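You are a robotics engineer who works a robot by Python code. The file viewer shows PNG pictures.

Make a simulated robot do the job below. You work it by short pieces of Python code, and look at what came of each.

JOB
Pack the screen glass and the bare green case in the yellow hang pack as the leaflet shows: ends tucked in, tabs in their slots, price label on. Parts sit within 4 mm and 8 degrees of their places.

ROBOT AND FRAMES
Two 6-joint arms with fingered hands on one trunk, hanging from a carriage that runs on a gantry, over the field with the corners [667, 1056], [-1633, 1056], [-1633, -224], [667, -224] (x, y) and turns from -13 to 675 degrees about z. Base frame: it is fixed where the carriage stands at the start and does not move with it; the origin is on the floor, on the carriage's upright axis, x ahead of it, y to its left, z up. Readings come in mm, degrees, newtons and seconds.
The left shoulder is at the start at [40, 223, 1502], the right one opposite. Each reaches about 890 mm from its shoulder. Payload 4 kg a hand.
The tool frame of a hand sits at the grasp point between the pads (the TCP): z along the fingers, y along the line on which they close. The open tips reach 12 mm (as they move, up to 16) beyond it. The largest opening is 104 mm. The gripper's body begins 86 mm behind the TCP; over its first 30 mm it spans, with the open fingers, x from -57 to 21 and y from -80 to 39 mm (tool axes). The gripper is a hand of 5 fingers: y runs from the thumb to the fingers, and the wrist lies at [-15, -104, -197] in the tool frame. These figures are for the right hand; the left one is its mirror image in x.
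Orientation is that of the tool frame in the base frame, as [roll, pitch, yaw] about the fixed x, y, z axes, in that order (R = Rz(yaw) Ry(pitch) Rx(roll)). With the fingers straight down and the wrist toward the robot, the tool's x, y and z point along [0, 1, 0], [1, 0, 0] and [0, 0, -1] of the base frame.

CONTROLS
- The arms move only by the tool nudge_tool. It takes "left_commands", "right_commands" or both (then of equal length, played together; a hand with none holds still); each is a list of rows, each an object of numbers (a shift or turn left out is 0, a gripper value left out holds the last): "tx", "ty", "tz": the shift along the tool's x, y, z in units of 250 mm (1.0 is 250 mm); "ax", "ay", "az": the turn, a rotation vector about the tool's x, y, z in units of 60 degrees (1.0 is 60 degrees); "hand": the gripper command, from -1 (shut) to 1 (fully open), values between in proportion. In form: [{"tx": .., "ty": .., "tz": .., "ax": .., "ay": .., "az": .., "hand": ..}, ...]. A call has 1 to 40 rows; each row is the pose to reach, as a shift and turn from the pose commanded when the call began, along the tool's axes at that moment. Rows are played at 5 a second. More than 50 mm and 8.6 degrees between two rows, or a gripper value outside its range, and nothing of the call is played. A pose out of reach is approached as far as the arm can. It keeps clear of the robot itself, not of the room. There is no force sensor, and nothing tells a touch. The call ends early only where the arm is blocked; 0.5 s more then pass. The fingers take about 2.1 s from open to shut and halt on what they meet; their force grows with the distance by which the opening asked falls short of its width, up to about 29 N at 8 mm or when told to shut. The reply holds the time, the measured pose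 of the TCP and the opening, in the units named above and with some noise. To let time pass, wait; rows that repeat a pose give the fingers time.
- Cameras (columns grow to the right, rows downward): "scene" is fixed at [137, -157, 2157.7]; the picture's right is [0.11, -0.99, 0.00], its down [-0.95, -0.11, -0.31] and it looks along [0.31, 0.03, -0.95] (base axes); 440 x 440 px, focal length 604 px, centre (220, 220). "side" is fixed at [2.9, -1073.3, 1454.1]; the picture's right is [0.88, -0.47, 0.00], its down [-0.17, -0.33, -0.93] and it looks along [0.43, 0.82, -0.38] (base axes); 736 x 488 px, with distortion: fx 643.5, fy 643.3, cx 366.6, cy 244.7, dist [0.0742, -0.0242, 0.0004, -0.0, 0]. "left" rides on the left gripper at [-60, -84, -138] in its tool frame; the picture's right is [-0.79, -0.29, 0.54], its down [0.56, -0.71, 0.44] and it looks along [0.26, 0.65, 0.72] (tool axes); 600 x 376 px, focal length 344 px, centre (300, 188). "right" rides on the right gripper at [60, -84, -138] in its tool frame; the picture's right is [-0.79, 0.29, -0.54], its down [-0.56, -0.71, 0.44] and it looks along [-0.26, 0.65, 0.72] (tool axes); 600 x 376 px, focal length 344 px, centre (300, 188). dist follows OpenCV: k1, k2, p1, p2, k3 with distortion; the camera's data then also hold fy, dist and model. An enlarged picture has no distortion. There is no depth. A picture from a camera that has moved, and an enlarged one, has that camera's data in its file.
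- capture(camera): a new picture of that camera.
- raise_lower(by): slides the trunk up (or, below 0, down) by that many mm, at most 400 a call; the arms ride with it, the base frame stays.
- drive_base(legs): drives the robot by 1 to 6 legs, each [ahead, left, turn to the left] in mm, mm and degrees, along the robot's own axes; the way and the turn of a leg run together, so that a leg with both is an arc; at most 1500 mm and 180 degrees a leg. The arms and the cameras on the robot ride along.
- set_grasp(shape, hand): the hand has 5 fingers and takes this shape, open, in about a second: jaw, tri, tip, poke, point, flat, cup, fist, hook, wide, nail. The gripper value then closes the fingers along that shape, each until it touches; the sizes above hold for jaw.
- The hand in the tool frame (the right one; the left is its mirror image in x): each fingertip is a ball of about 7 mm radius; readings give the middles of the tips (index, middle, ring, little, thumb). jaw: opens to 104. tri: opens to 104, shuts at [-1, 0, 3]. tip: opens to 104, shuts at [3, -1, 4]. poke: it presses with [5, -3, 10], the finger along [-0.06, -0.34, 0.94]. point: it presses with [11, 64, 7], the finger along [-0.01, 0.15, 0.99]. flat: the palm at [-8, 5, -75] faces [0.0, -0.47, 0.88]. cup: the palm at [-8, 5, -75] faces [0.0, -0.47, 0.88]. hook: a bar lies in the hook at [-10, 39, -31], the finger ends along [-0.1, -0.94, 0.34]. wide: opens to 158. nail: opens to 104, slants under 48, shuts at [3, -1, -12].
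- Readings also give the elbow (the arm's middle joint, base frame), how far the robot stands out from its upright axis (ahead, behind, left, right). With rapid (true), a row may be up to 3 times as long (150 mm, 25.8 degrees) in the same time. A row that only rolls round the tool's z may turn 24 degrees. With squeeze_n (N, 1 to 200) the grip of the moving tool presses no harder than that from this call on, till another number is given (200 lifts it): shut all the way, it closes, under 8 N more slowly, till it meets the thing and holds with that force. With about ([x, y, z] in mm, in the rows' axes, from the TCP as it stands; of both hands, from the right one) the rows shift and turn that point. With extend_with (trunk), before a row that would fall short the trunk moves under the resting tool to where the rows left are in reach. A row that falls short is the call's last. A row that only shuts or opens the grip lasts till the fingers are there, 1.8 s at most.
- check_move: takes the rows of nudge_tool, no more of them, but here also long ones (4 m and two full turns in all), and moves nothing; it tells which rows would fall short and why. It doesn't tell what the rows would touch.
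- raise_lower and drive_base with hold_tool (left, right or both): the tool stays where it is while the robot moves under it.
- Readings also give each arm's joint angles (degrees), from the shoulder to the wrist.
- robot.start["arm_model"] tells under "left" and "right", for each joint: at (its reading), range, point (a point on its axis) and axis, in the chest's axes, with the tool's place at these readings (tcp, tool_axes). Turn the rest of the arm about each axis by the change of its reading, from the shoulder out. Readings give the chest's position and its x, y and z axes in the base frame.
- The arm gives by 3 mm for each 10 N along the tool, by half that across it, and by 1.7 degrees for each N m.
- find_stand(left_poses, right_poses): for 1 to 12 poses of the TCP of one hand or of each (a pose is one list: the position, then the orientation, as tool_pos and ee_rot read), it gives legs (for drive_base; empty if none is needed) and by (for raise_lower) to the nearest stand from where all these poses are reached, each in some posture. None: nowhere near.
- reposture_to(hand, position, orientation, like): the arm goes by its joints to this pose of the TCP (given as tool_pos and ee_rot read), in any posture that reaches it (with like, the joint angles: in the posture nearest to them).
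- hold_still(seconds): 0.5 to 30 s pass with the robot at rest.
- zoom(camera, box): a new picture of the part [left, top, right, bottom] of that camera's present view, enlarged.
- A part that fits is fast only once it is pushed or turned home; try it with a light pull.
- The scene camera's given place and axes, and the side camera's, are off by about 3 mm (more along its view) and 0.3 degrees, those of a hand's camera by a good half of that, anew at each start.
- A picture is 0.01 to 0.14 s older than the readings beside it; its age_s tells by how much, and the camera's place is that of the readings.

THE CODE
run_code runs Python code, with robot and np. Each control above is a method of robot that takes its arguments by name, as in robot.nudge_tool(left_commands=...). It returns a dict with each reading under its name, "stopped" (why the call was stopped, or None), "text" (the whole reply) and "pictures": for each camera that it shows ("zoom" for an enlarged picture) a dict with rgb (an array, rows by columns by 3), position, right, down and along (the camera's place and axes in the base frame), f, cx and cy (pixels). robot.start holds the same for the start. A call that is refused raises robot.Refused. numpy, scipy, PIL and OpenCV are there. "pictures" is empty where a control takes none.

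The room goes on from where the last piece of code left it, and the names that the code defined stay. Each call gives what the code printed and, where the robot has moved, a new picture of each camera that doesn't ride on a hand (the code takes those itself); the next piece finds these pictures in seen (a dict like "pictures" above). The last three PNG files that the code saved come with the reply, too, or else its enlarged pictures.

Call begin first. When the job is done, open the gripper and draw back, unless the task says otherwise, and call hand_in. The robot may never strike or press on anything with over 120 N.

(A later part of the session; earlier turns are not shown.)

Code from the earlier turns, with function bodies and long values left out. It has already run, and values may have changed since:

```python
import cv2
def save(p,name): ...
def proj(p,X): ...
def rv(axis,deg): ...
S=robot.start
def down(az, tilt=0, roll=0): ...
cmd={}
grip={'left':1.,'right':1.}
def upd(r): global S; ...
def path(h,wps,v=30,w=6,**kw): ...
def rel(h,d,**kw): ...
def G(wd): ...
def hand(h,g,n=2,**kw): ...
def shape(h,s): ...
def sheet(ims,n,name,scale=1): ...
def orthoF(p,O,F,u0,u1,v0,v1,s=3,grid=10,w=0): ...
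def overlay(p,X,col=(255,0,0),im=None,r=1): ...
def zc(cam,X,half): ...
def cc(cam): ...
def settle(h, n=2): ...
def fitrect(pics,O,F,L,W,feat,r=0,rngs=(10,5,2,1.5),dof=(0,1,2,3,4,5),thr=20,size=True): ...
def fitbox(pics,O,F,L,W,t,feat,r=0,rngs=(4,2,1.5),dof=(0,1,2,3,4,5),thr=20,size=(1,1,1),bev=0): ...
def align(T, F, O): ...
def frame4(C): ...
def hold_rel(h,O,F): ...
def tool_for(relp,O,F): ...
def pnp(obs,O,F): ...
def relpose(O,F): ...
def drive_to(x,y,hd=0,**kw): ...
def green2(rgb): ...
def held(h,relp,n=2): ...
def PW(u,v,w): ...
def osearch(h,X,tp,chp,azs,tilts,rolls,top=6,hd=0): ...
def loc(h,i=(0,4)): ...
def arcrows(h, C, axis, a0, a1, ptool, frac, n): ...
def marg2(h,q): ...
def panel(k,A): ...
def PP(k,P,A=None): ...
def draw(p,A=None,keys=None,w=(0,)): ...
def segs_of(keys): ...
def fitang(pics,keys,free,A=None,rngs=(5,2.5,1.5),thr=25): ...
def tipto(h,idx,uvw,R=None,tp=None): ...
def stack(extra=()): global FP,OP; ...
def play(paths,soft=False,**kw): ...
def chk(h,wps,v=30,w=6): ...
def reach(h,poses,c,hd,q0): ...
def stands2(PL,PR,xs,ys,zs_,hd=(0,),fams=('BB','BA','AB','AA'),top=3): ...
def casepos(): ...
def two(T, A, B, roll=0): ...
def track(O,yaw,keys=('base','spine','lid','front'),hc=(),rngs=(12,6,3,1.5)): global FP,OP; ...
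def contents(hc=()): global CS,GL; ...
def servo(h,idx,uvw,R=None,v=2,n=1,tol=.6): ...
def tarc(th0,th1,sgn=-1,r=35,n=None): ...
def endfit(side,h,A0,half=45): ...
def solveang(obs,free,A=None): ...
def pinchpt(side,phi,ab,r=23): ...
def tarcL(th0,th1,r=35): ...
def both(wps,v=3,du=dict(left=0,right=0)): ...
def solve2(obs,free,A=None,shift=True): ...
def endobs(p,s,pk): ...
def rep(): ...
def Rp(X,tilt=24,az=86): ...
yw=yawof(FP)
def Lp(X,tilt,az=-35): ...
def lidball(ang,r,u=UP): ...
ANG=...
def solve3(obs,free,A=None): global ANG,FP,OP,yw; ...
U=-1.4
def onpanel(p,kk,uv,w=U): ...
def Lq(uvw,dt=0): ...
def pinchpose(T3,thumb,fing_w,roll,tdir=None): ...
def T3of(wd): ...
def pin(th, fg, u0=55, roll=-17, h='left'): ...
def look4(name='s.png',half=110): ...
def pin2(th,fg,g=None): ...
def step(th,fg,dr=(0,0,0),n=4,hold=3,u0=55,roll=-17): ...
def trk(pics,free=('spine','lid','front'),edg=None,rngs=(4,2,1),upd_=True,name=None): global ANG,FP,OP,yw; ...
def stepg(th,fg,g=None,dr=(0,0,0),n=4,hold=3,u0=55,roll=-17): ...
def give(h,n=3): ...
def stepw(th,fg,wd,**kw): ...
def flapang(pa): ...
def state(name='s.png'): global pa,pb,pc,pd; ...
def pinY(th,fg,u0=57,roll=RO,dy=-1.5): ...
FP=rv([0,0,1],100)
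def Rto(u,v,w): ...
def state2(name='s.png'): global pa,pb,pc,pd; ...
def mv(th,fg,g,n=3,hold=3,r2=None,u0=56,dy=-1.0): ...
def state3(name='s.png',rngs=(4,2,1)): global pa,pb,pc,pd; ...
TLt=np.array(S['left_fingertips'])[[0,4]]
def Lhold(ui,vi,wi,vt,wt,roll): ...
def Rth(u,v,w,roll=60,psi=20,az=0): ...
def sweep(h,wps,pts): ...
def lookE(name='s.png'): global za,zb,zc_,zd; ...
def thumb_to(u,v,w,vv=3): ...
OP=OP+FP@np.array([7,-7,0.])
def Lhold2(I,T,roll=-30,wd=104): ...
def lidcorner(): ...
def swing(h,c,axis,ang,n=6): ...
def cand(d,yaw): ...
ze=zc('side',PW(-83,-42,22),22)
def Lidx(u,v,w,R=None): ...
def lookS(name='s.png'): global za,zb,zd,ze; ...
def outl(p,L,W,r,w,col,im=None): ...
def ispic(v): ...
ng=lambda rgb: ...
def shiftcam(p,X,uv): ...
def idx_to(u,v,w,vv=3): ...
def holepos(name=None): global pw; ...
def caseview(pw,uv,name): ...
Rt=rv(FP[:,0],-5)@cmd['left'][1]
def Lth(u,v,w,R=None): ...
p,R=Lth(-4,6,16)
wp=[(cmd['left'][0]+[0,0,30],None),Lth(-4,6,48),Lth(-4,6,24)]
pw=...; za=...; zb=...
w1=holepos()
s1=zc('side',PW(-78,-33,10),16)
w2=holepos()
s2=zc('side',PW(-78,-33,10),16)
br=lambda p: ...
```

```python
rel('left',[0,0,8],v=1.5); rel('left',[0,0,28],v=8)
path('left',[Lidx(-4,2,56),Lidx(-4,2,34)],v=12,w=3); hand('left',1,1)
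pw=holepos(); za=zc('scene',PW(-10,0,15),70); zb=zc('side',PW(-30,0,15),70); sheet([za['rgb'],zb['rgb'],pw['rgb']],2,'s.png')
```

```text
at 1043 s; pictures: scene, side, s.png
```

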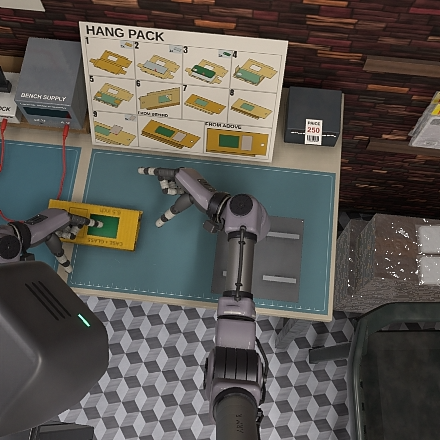

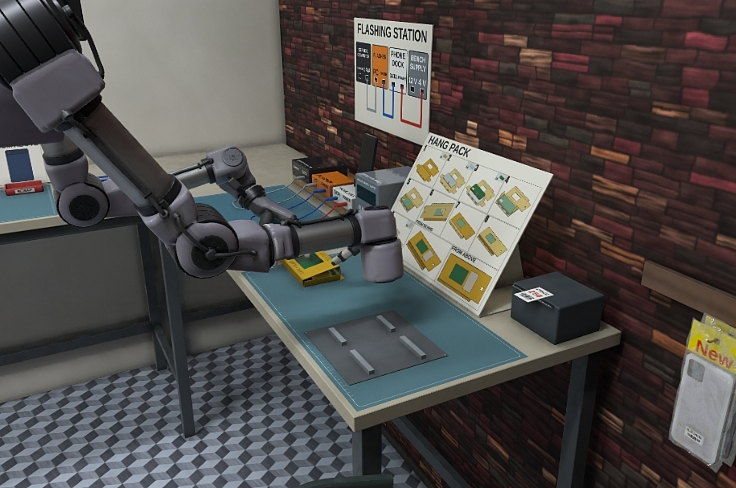

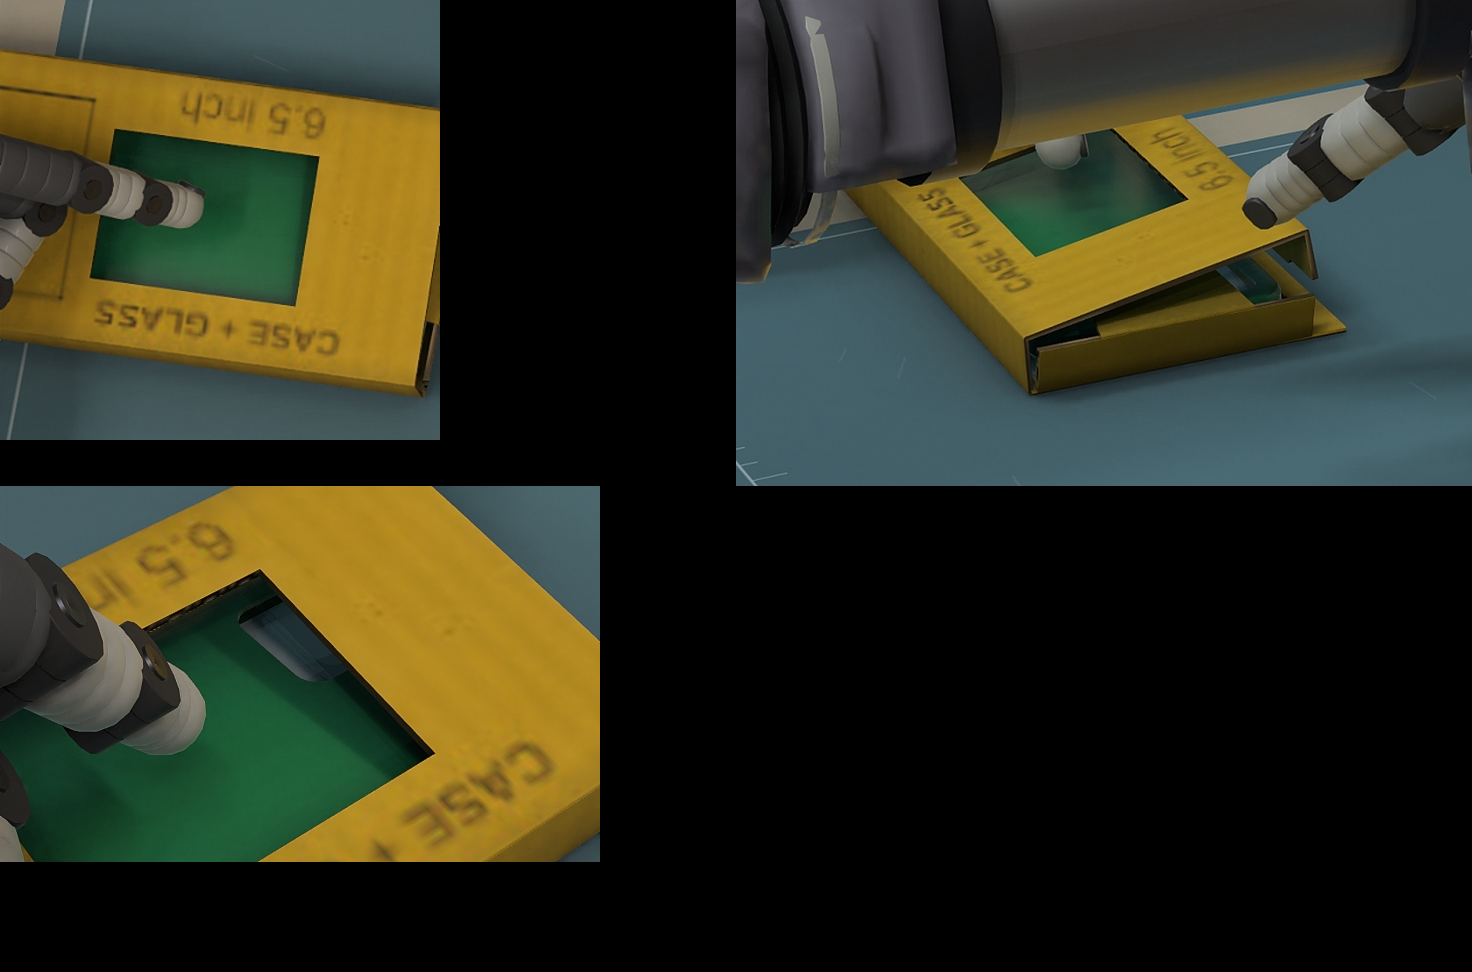

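```python
obs=[(za,'lid',[24.65,126.4,U],(114,129)),(za,'lid',[-41.1,126.4,U],(319,156)),(za,'lid',[-41.1,78.65,U],(295,306)),(za,'lid',[24.65,78.65,U],(90,277)),(za,'spine',[-83,42.9,U],(423,398)),
(zb,'spine',[-83,59.4,U],(288,339)),(zb,'spine',[-83,42.9,U],(293,395)),(zb,'base',[-83.6,-51.85,0],(611,329)),(zb,'lid',[-41.1,78.65,U],(299,256)),(zb,'lid',[-41.1,126.4,U],(452,199)),(zb,'lid',[-83,145.6,U],(572,231))]
solve3(obs,['spine','lid'])
caseview(pw,[[260,84],[435,267]],'s.png')
pg=zc('scene',PW(-80,0,3),50); im=orthoF(pg,OP,FP,-95,-65,-55,50,s=9,grid=5,w=2.4); save(np.clip(im*1.5,0,255).astype(np.uint8),'a.png')
```

```text
[502.98 160.49 863.4 ] 88.2 {'spine': 86.7, 'lid': 82.6} res [0.3 0.3 0.2 0.2 0.2 0.1 0.5 0.1 0.2 0.3 0.3]
cam shift [-1.2  1.9  0.2] [ 0.2 -0.3 -0.2  0.2]
at 1043 s; pictures: s.png, a.png
```

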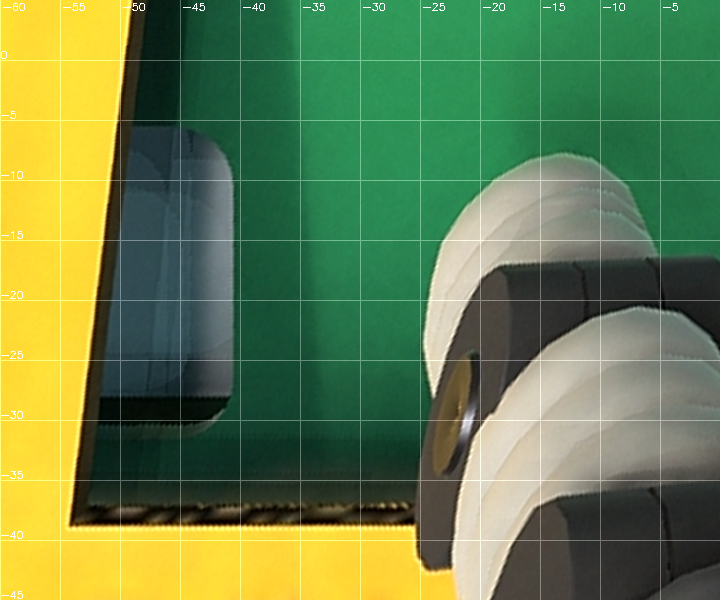

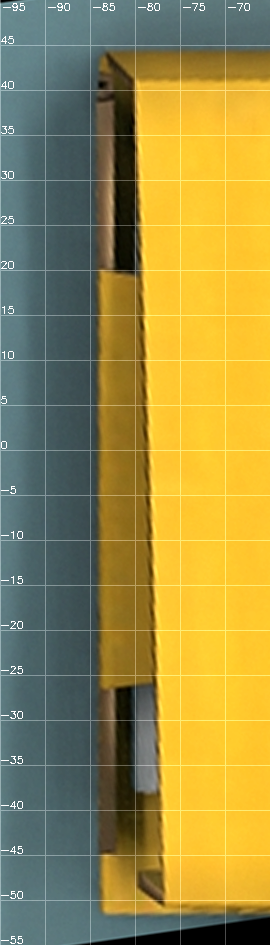

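```python
rel('left',[0,0,14],v=6); path('left',[Lidx(-52,-29,46)],v=8); hand('left',1,1); LO=loc('left',(0,))[0]-[-52,-29,46]; print(LO)
path('left',[(p-FP@LO,R) for p,R in (Lidx(-52,-29.3,36),Lidx(-52,-31.5,27),Lidx(-52,-32.3,22.8))],v=2); hand('left',1,1); print(loc('left',(0,4)))
lookS()
```

```text
[-1.45  1.47 -2.1 ]
[[-51.23 -33.67  25.03]
 [ -5.01  73.23  20.85]]
at 1050 s; pictures: scene, side, s.png
```

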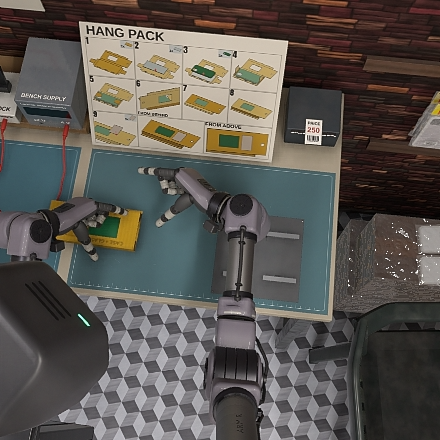

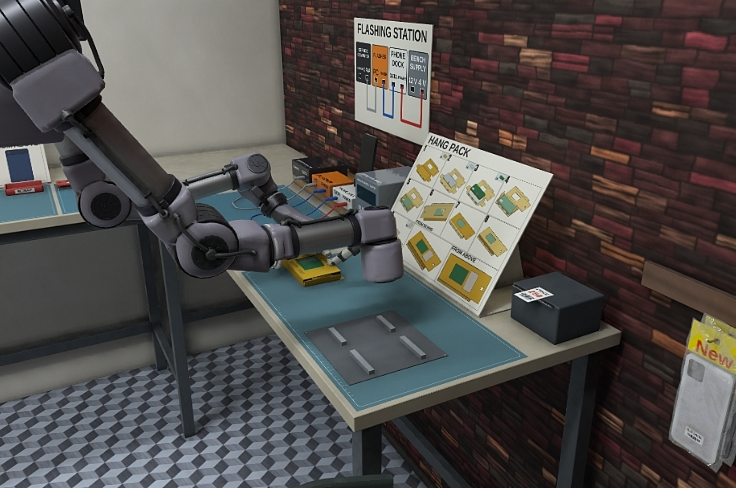

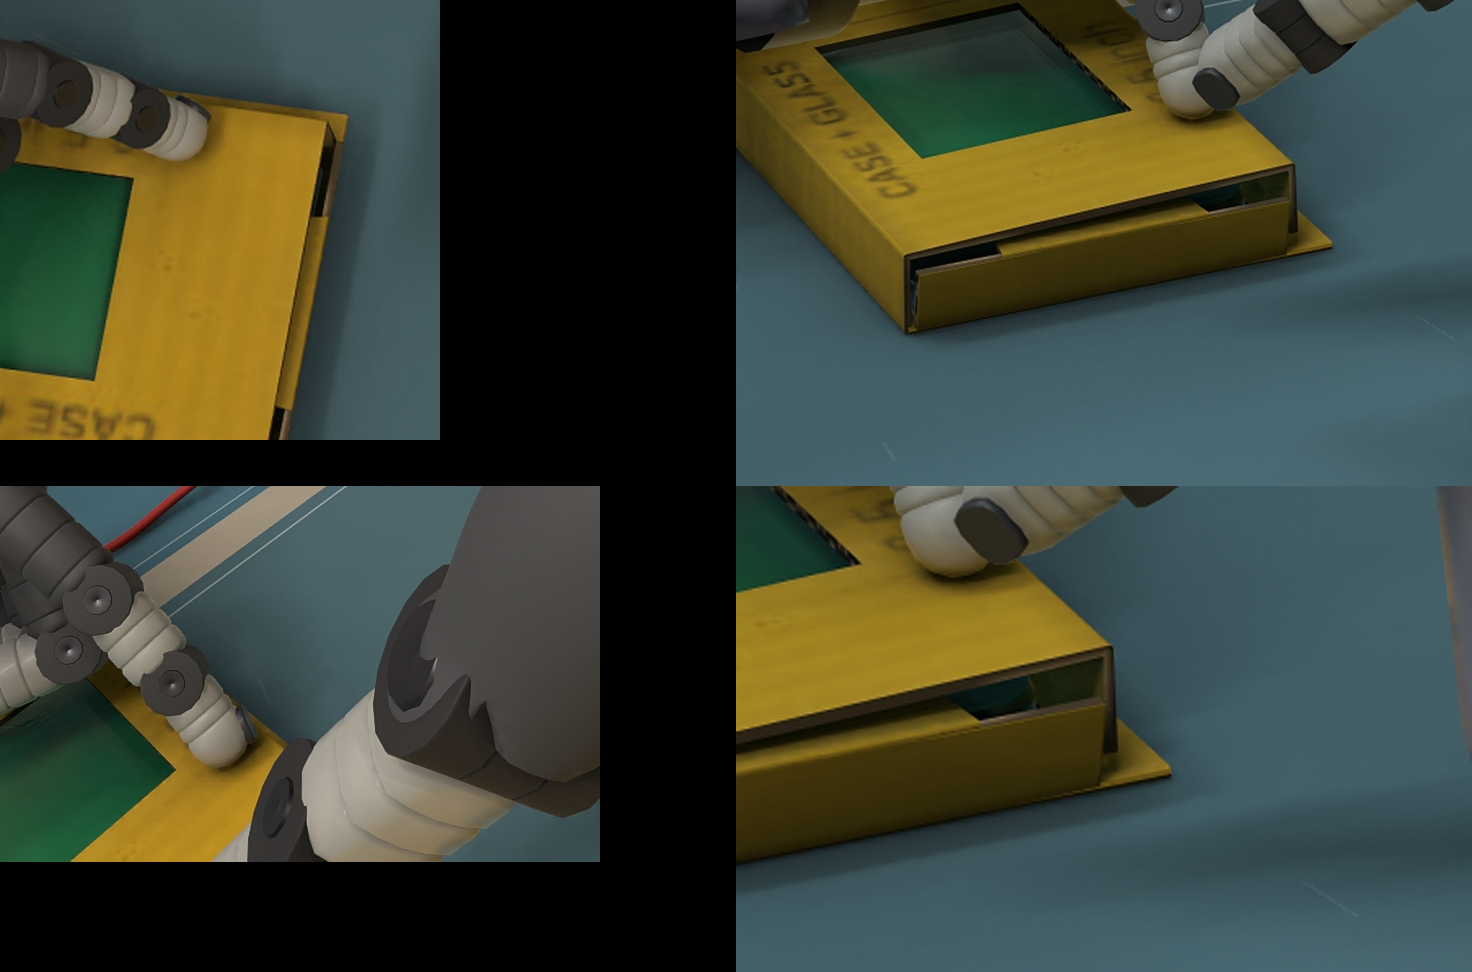

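```python
obs=[(za,'lid',[-83,145.6,U],(328,121)),(za,'lid',[-41.1,126.4,U],(133,178)),(za,'lid',[-41.1,78.65,U],(94,380)),(za,'base',[-83.6,-51.85,0],(348,115)),
(zb,'spine',[-83,59.4,U],(168,256)),(zb,'spine',[-83,42.9,U],(171,334)),(ze,'base',[-83.6,-51.85,0],(435,283)),(zb,'lid',[-41.1,78.65,U],(186,158)),(zb,'lid',[-41.1,126.4,U],(396,109)),(ze,'lid',[-83,145.6,U],(375,160)),(ze,'front',[-83,160.65,U],(381,264)),(ze,'wallN',[-97.3,-41.35,U],(369,218)),(ze,'wallN',[-83.6,-41.35,U],(365,299)),(zb,'wallN',[-97.3,41.35,U],(183,276))]
solve3(obs,['spine','lid','front','wallN'])
print('hinge',((PP('lid',[[0,145.6,-.7]])-OP)@FP).round(1),'tab',((PP('front',[[0,162.9,-.7]])-OP)@FP).round(1))
```

```text
[502.48 160.52 863.4 ] 88.6 {'spine': 91.7, 'lid': 86.0, 'front': 93.4, 'wallN': 83.4} res [0.1 0.3 0.2 0.3 0.3 0.5 0.1 0.  0.1 0.2 0.1 0.2 0.9 0.2]
hinge [[  0.  -43.7  19.3]] tab [[ -0.  -43.4   2. ]]
at 1050 s; pictures: none, as the robot has not moved
```

```python
rel('left',[0,0,-3.5],v=.9); hand('left',1,1); give('left',1); e1=zc('side',PW(-83,-42,8),14)
rel('left',[0,0,-3.0],v=.8); hand('left',1,2); give('left',1); e2=zc('side',PW(-83,-42,8),14)
za=zc('scene',PW(-60,-20,10),50); zb=zc('side',PW(-83,0,10),50)
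sheet([br(e1),br(e2),za['rgb'],zb['rgb']],2,'s.png')
```

```text
left give uvw [-0.2 -1.2  2.1] rot uvw [-0.41  0.21  0.05] tips [[-48.7, -30.4, 22.1], [11.8, 8.8, 54.7], [-4.0, 71.5, 18.2]] w 98.9
left give uvw [-0.8 -1.7  2.8] rot uvw [-1.02  0.53  0.07] tips [[-48.5, -30.2, 20.6], [11.5, 8.7, 52.3], [-4.7, 71.0, 15.2]] w 98.3
at 1054 s; pictures: scene, side, s.png
```

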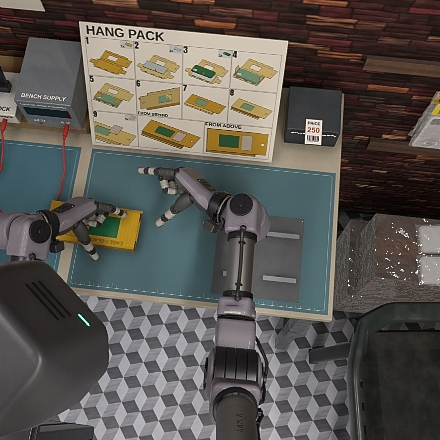

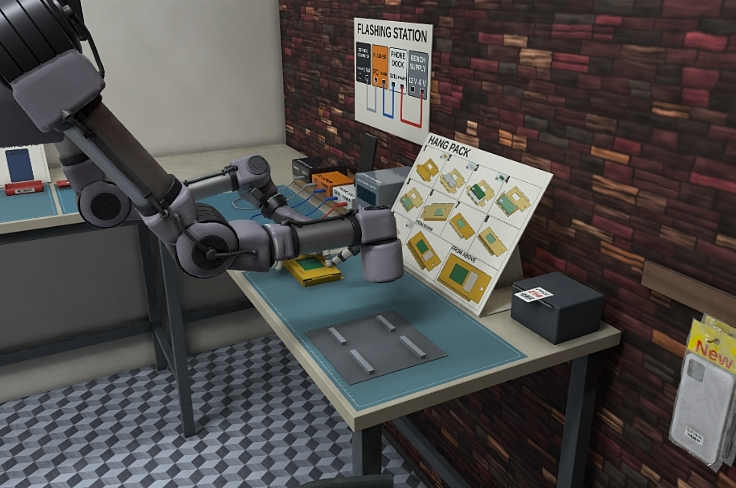

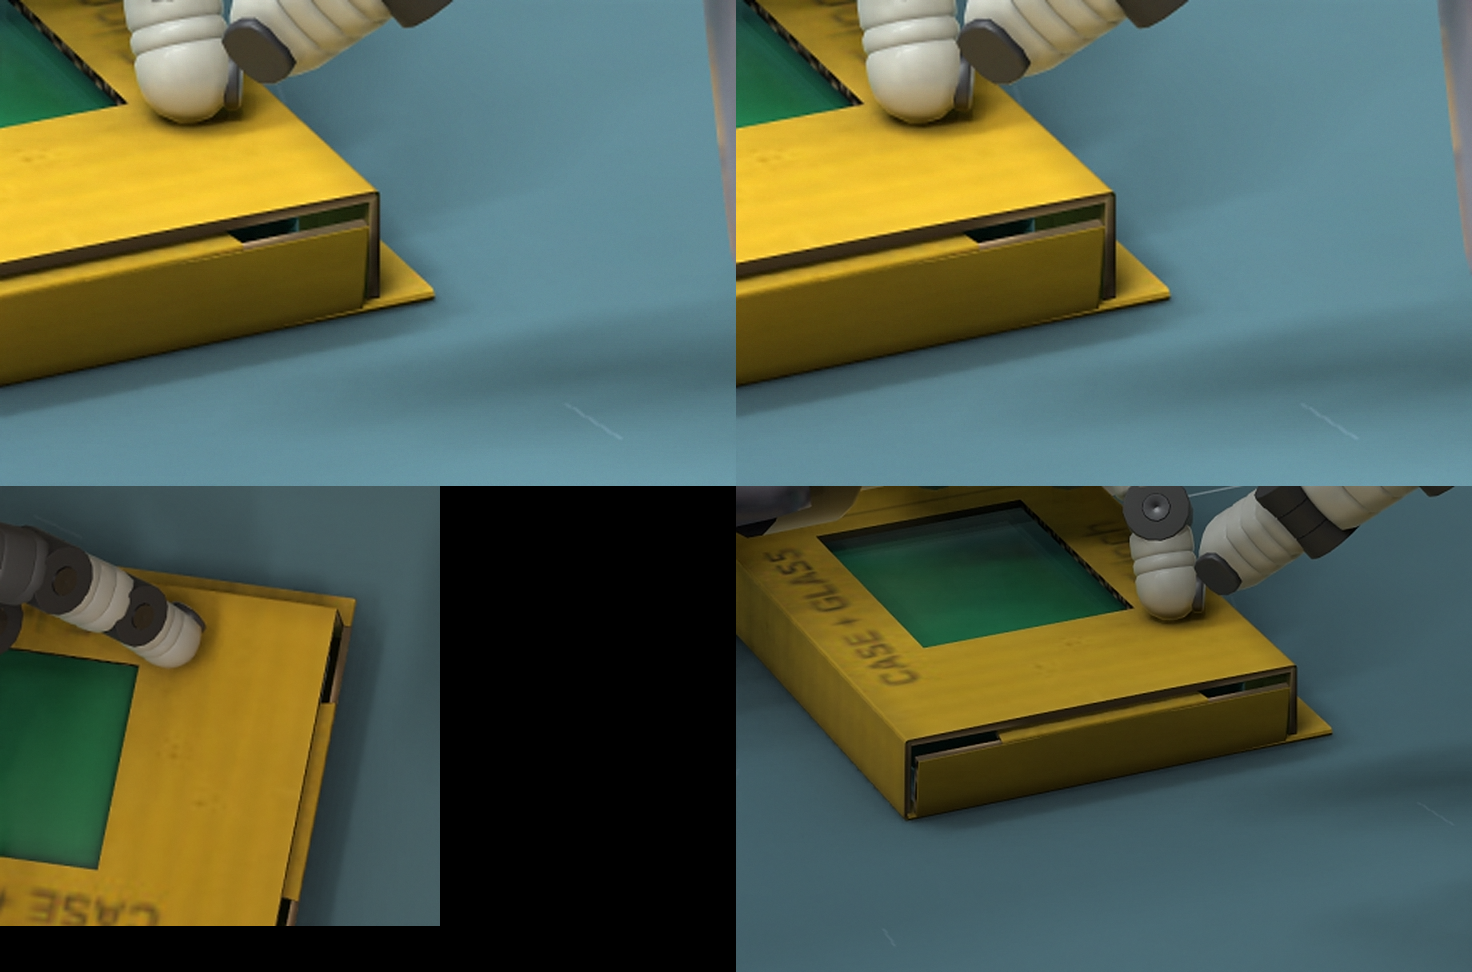

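```python
obs=[(za,'lid',[-83,145.6,U],(337,122)),(za,'lid',[-41.1,126.4,U],(138,180)),(za,'lid',[-41.1,78.65,U],(97,383)),(za,'base',[-83.6,-51.85,0],(355,113)),
(zb,'spine',[-83,59.4,U],(169,255)),(zb,'spine',[-83,42.9,U],(171,334)),(e2,'base',[-83.6,-51.85,0],(434,292)),(zb,'lid',[-41.1,78.65,U],(186,162)),(zb,'lid',[-41.1,126.4,U],(398,122)),(e2,'lid',[-83,145.6,U],(378,193)),(e2,'front',[-83,160.65,U],(379,297)),(e2,'wallN',[-97.3,-41.35,U],(368,227)),(zb,'wallN',[-97.3,41.35,U],(183,276))]
solve3(obs,['spine','lid','front','wallN'])
print('hinge',((PP('lid',[[0,145.6,-.7]])-OP)@FP).round(1),'tab',((PP('front',[[0,162.9,-.7]])-OP)@FP).round(1))
upd(robot.hold_still(seconds=6))
rel('left',[0,0,9],v=1); rel('left',[0,0,12],v=4); hand('left',1,4)
e3=zc('side',PW(-83,-42,8),14); zb2=zc('side',PW(-83,0,10),50)
sheet([br(e2),br(e3),zb['rgb'],zb2['rgb']],2,'s.png')
```

```text
[502.38 160.55 863.4 ] 88.7 {'spine': 92.7, 'lid': 87.5, 'front': 92.9, 'wallN': 83.0} res [0.2 0.3 0.3 0.2 0.5 0.5 0.  0.3 0.1 0.1 0.1 0.2 0.2]
hinge [[ -0.  -44.1  15.5]] tab [[  0.  -43.1  -1.8]]
at 1064 s; pictures: scene, side, s.png
```

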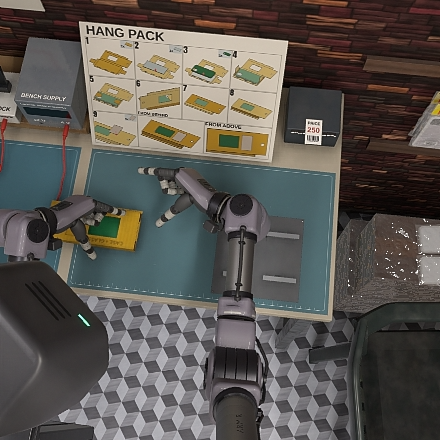

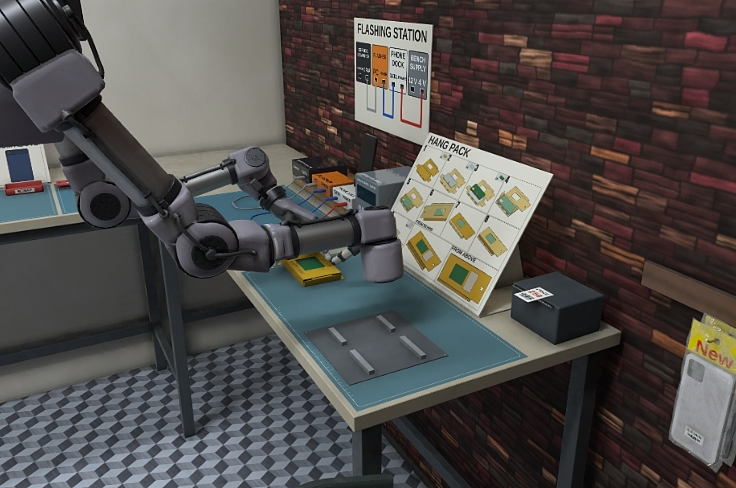

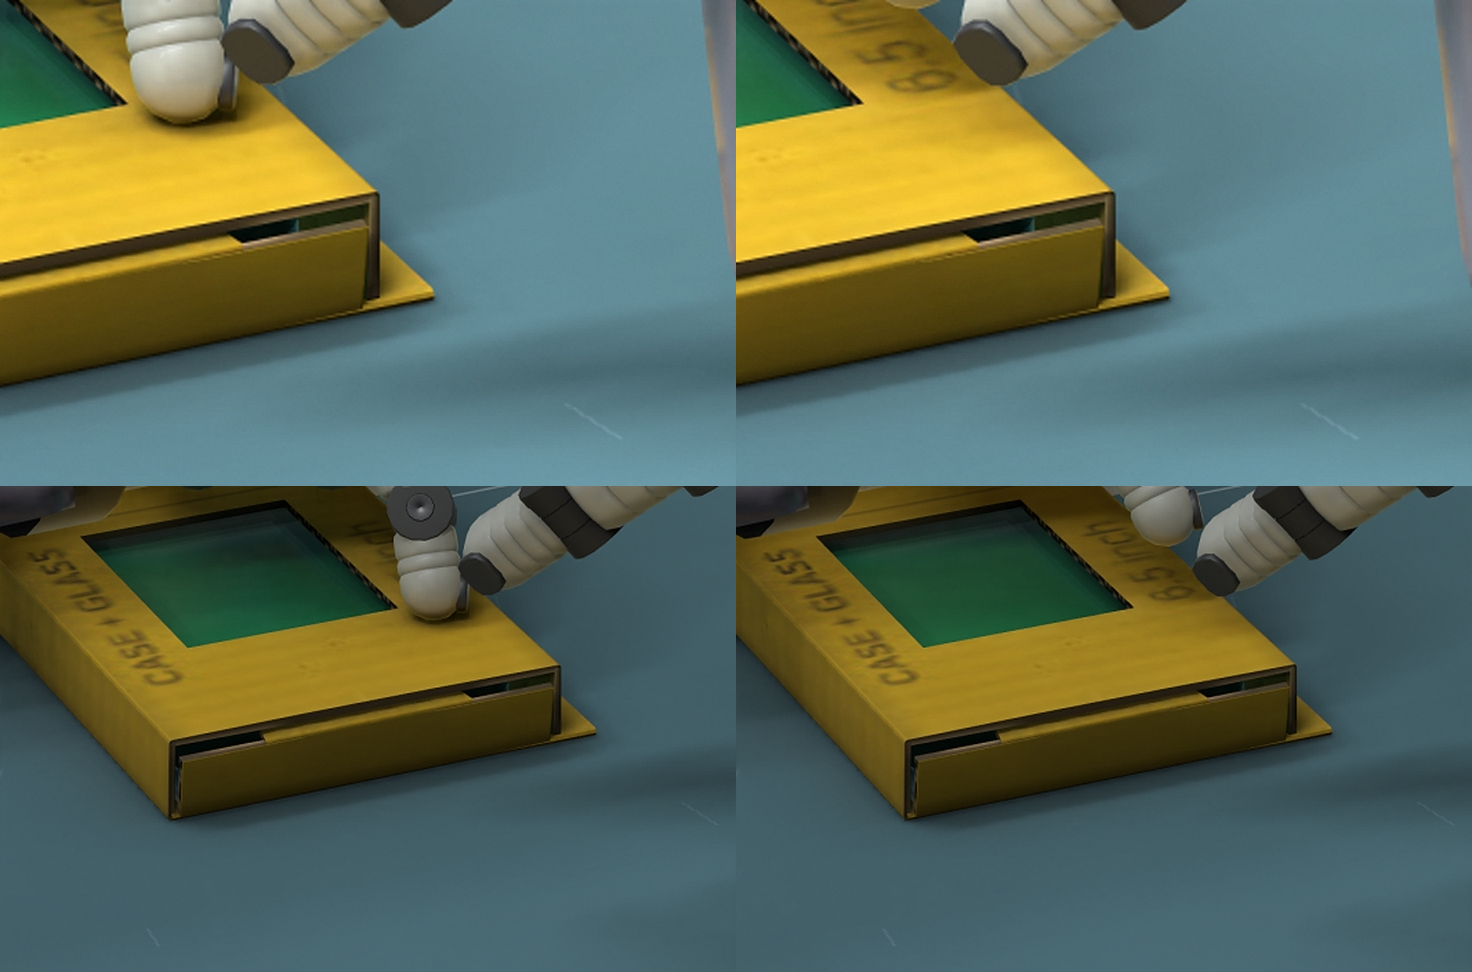

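```python
Rv=down(yw-90+8,35,0); pv=PW(165,30,85)
wl=[(cmd['left'][0]+[0,0,50],None),(pv+[0,0,20],Rv),(pv,Rv)]
if chk('left',wl):
    path('left',wl,v=25,w=7); hand('left',1,1)
    pw=zc('left',PW(85,42,7),20); pg=zc('scene',PW(85,42,7),20); sheet([br(pw),br(pg),cc('left')['rgb']],2,'s.png')
```

```text
left margin 8.0 end q [-15.   1.   0. 106. -20. -21.  22.]
at 1069 s; pictures: scene, side, s.png
```

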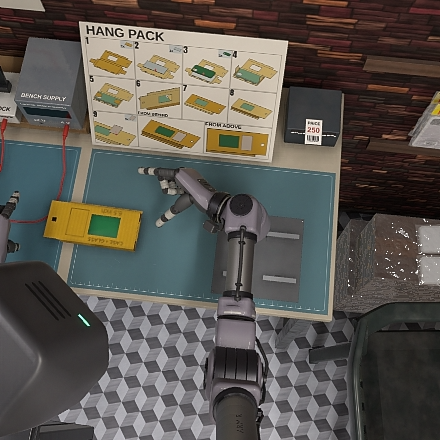

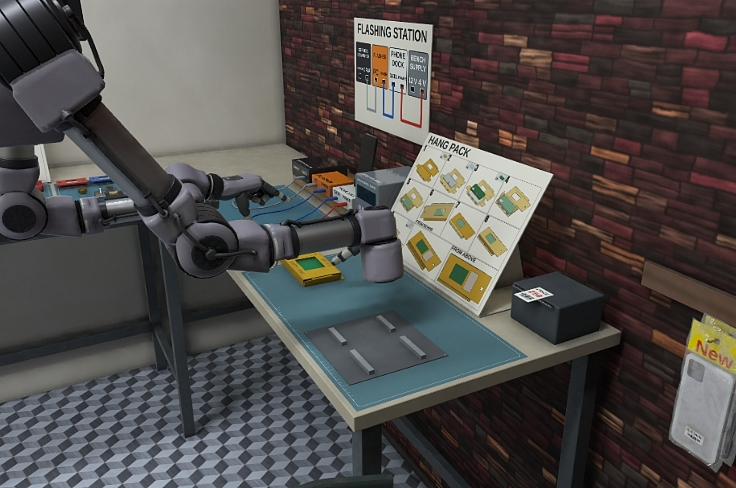

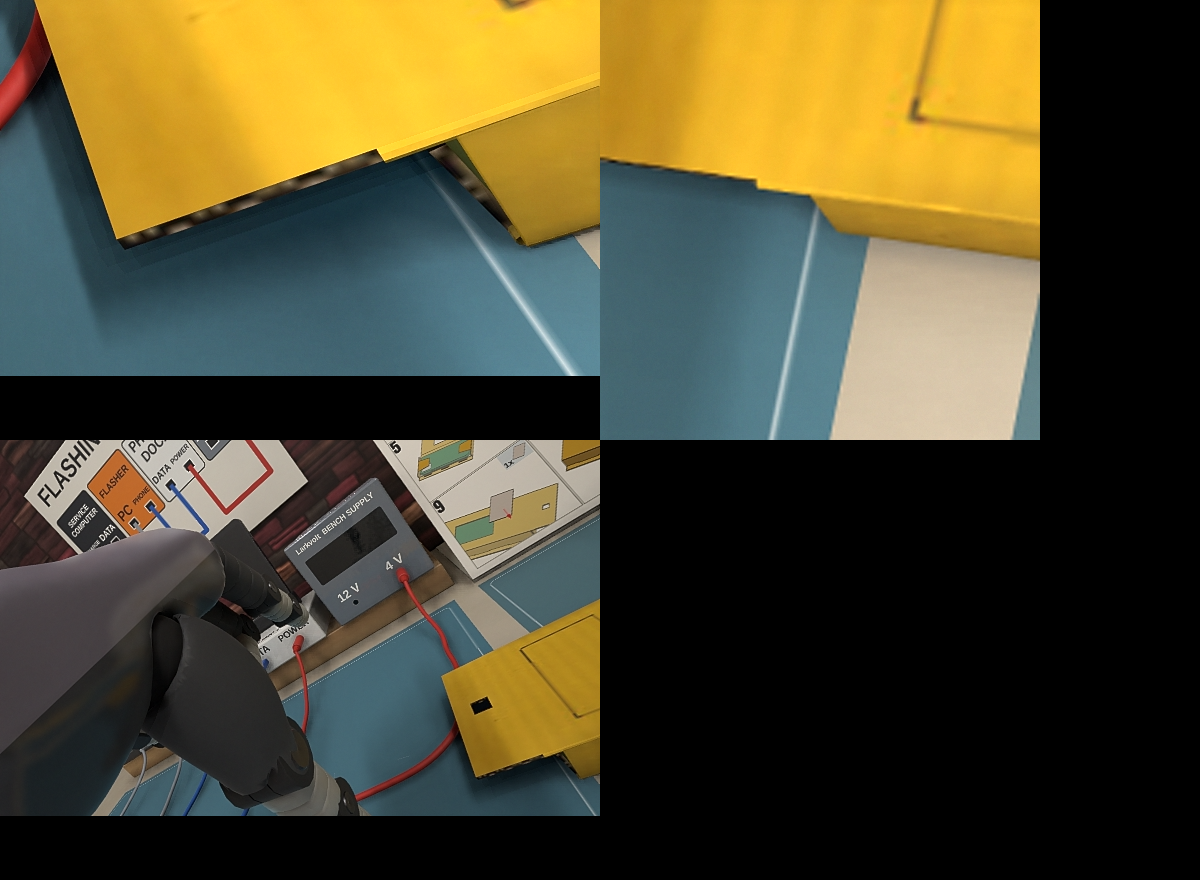

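```python
Xs=np.vstack([PP('spine',[[83.2,42.9,U],[83.2,59.4,U]]),PP('lid',[[119.9,59.4,U]])]); print(proj(pw,Xs))
pw2=shiftcam(pw,Xs,np.array([[525,246],[456,139],[116,239]],float))
ims=[]
im=br(pw)
for a,col in ((90,(255,0,0)),(80,(0,255,0)),(70,(0,0,255))):
    A=dict(ANG,wallP=a); overlay(pw2,PP('wallP',[[u,41.35,U] for u in np.arange(83.6,97.3,1)],A),col,im,r=.8)
save(cv2.resize(im[100:280,380:580],None,fx=4,fy=4,interpolation=cv2.INTER_CUBIC),'s.png')
```

```text
[[552.55 241.25]
 [480.39 129.88]
 [132.54 241.99]]
cam shift [-2.3  2.5  2.3] [ 0.4 -1.9 -1.4 -3.3  1.1  5.7]
at 1069 s; pictures: s.png
```

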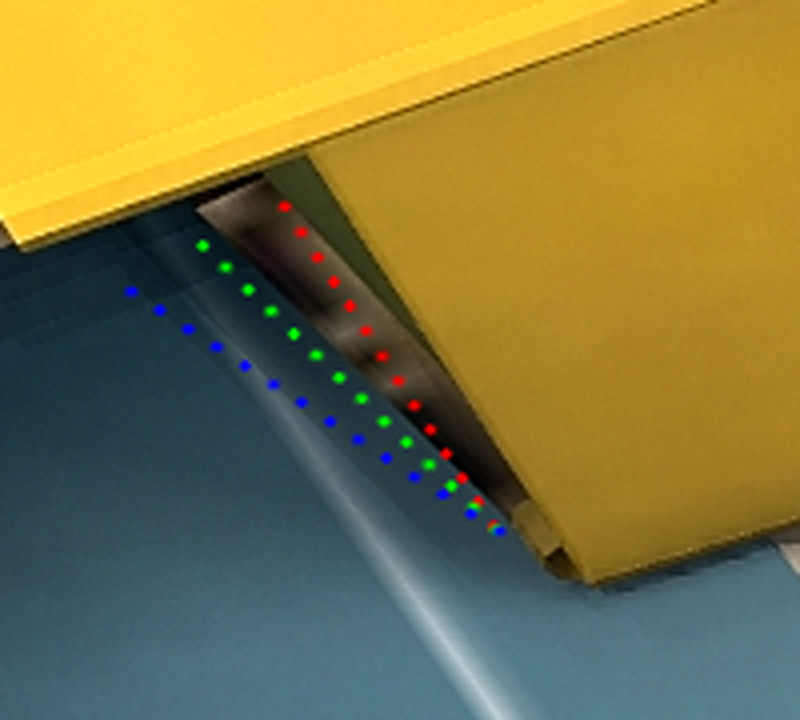

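```python
shape('left','nail'); hand('left',G(54),8); TN_=np.array(S['left_fingertips']); print(TN_)
Rn=down(yw-90,16,-12)
def Ln(u,v,w,R=None):
    R=Rn if R is None else R; return PW(u,v,w)-R@TN_[4],R
p,R=Ln(93,32,7.5); print(((TN_@R.T+p-OP)@FP).round(0),p+R@[15,-104,-197])
print(chk('left',[Ln(96,70,60),Ln(96,70,8),Ln(93,32,7.5),Ln(85,32,7.5)]))
path('left',[Ln(96,75,60)],v=15,w=5); path('left',[Ln(96,75,25)],v=8); hand('left',grip['left'],1)
zb=zc('side',PW(96,55,30),45); za=zc('scene',PW(96,55,30),50); sheet([zb['rgb'],za['rgb'],cc('left')['rgb']],2,'s.png')
```

```text
[[ -9.7  33.2  -9.4]
 [ 10.5  -4.6 -46.9]
 [ 26.2  -7.1 -56.3]
 [ 42.3 -10.3 -62.2]
 [  0.4 -35.1  -8.3]]
[[ 83. -33.  29.]
 [111.  13.  50.]
 [128.  17.  55.]
 [145.  20.  57.]
 [ 93.  32.   8.]] [ 357.55  310.47 1026.42]
left margin 9.1 end q [ -2.  -2.   0.  97.  13. -42.  -5.]
True
at 1078 s; pictures: scene, side, s.png
```

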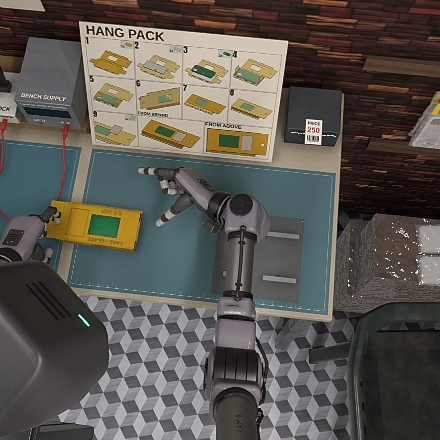

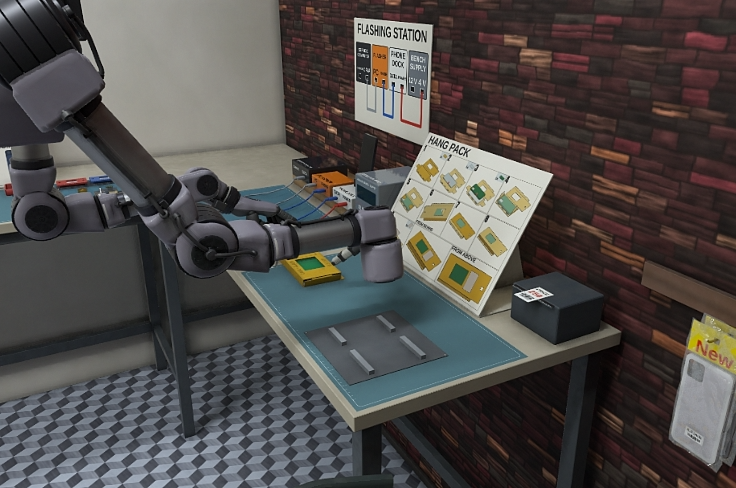

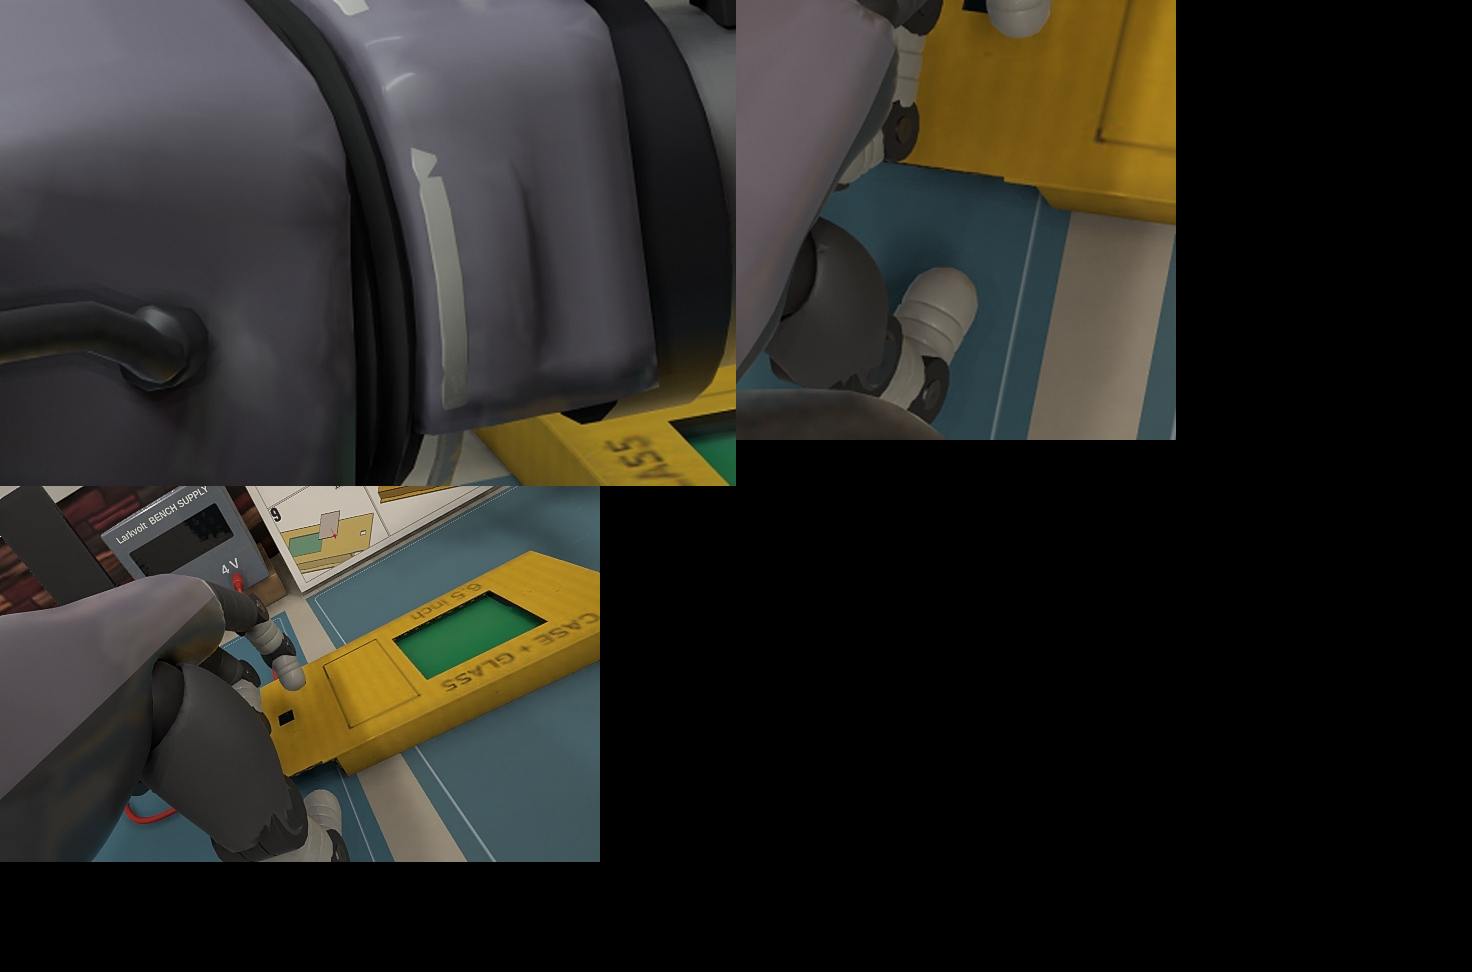

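```python
rel('right',[0,-20,40],v=15); shape('right','point'); hand('right',1,1)
wr=[Rp(PW(-75,28,90),22,80),Rp(PW(-58,30,40),22,80)]
if chk('right',wr+[Rp(PW(-58,30,16),22,80)]):
    path('right',wr,v=20,w=6); hand('right',1,1); print(loc('right',(0,4)))
    e=np.array([-58,30,40.])-loc('right',(0,))[0]; rel('right',FP@(e+[0,0,-14]),v=4); rel('right',[0,0,-8.5],v=1.5); hand('right',1,1); give('right',1)
    zb=zc('side',PW(90,45,15),45); za=zc('scene',PW(10,0,15),130); sheet([zb['rgb'],za['rgb']],2,'s.png')
```

```text
right margin -2.7 end q [ 15. -13.   0.  76.  46. -79. -82.]
at 1081 s; pictures: scene, side
```

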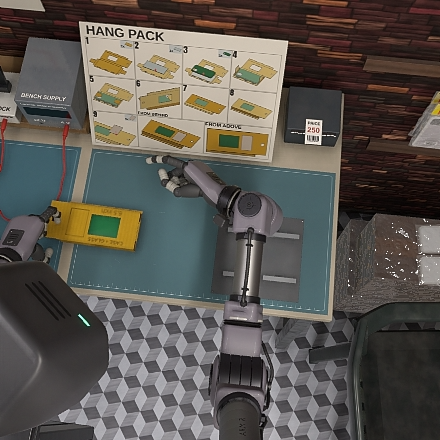

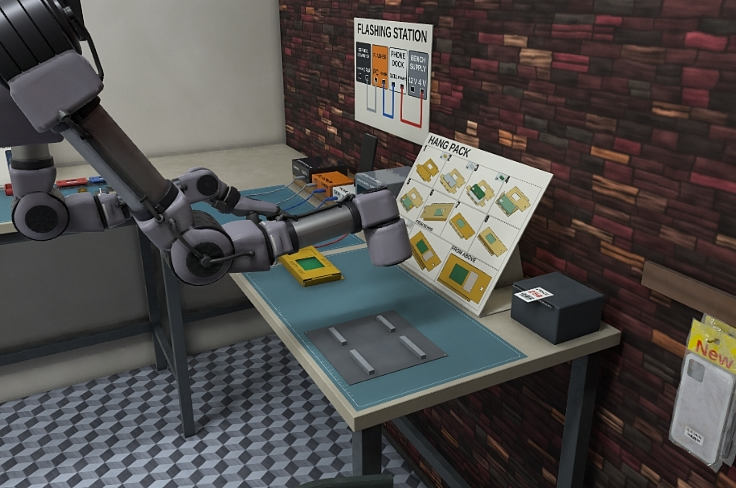

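```python
drive_to(-58,70,0,hold_tool='both'); settle('left'); settle('right')
print(chk('left',[Ln(96,70,8),Ln(93,32,7.5),Ln(83,32,7.5)]))
wr=[Rp(PW(-75,28,90),22,80),Rp(PW(-60,30,40),22,80)]
if chk('right',wr+[Rp(PW(-60,30,16),22,80)]):
    path('right',wr,v=20,w=6); hand('right',1,1); print(loc('right',(0,4)))
    e=np.array([-60,30,40.])-loc('right',(0,))[0]; rel('right',FP@(e+[0,0,-14]),v=4); rel('right',[0,0,-8.5],v=1.5); hand('right',1,1); give('right',1)
    zb=zc('side',PW(90,45,15),45); za=zc('scene',PW(10,0,15),130); sheet([zb['rgb'],za['rgb']],2,'s.png')
```

```text
base [-59.1, 67.1, -0.9] [-59.4, 68.6, 1391.6]
left margin 4.1 end q [  5.  -7.   0.  88.   8. -41.  -4.]
True
right margin 3.1 end q [ 24.  -7.   0.  64.  52. -77. -84.]
[[ -64.05   31.46   38.73]
 [-101.37   45.26   52.57]]
right give uvw [-0.7  1.5  1.1] rot uvw [-0.   -0.    0.13] tips [[-56.6, 31.5, 21.4], [-146.1, 24.9, 47.9], [-94.5, 44.6, 33.8]] w 96.1
at 1092 s; pictures: scene, side, s.png
```

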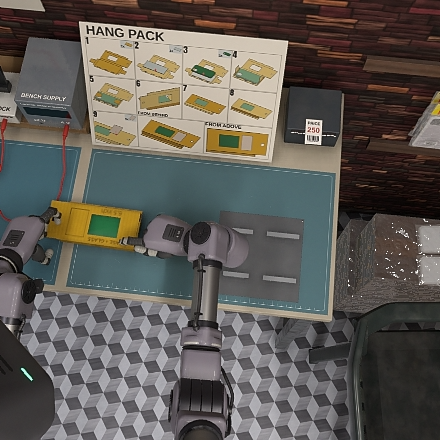

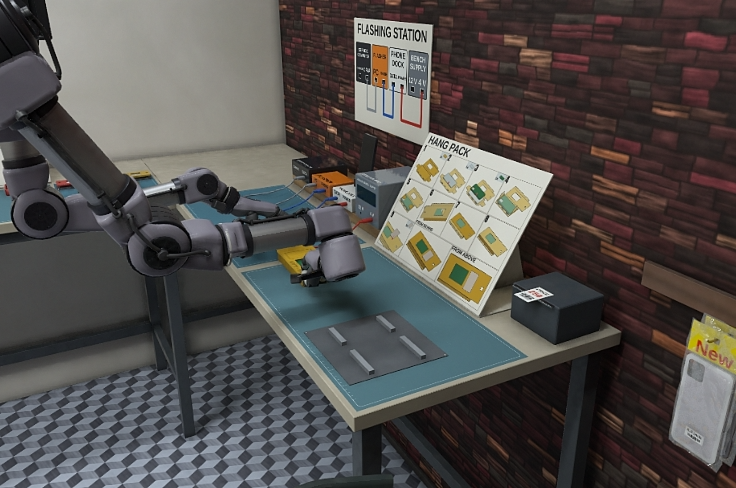

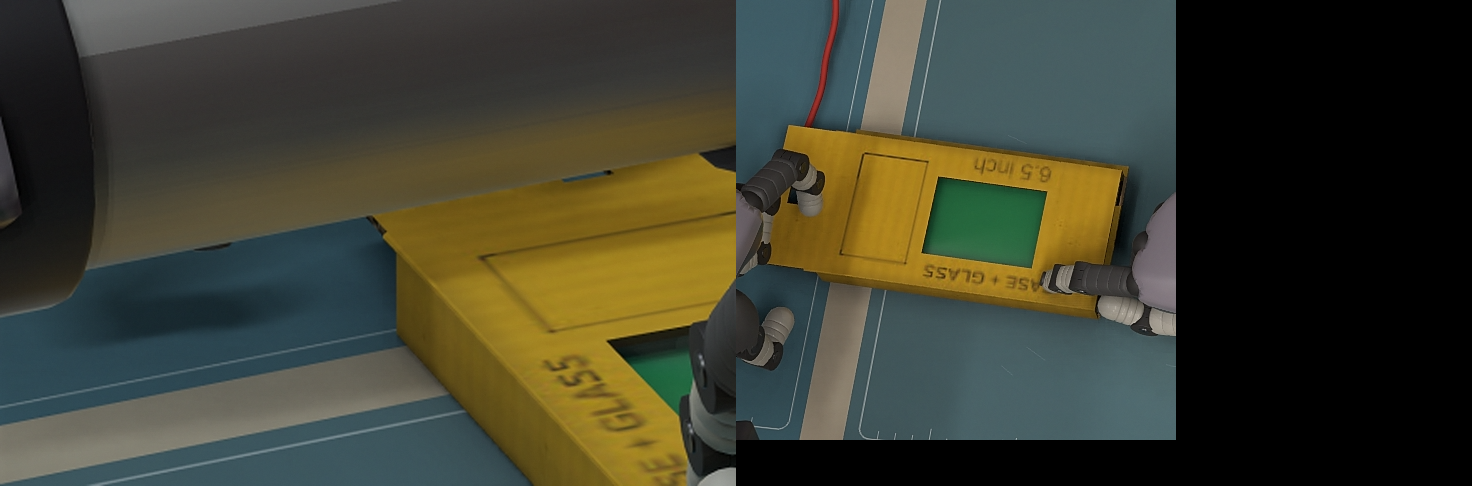

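```python
rel('right',[0,0,-3.5],v=1); give('right',1)
path('left',[Ln(97,64,20),Ln(97,60,10)],v=3); hand('left',grip['left'],1); print(loc('left',(0,4)))
def lookW(name='s.png'):
    global za,zb,pw
    zb=zc('side',PW(92,48,8),25); za=zc('scene',PW(92,48,8),28); pw=zc('left',PW(88,44,8),22); sheet([br(zb),br(za),br(pw)],2,name)
lookW()
```

```text
right give uvw [-0.4  1.   1.9] rot uvw [-0.07 -0.39  0.33] tips [[-55.5, 31.0, 19.9], [-146.1, 24.3, 45.0], [-94.5, 44.2, 31.2]] w 0.0
[[86.96 -6.51 31.45]
 [96.48 58.34  9.73]]
at 1096 s; pictures: scene, side, s.png
```

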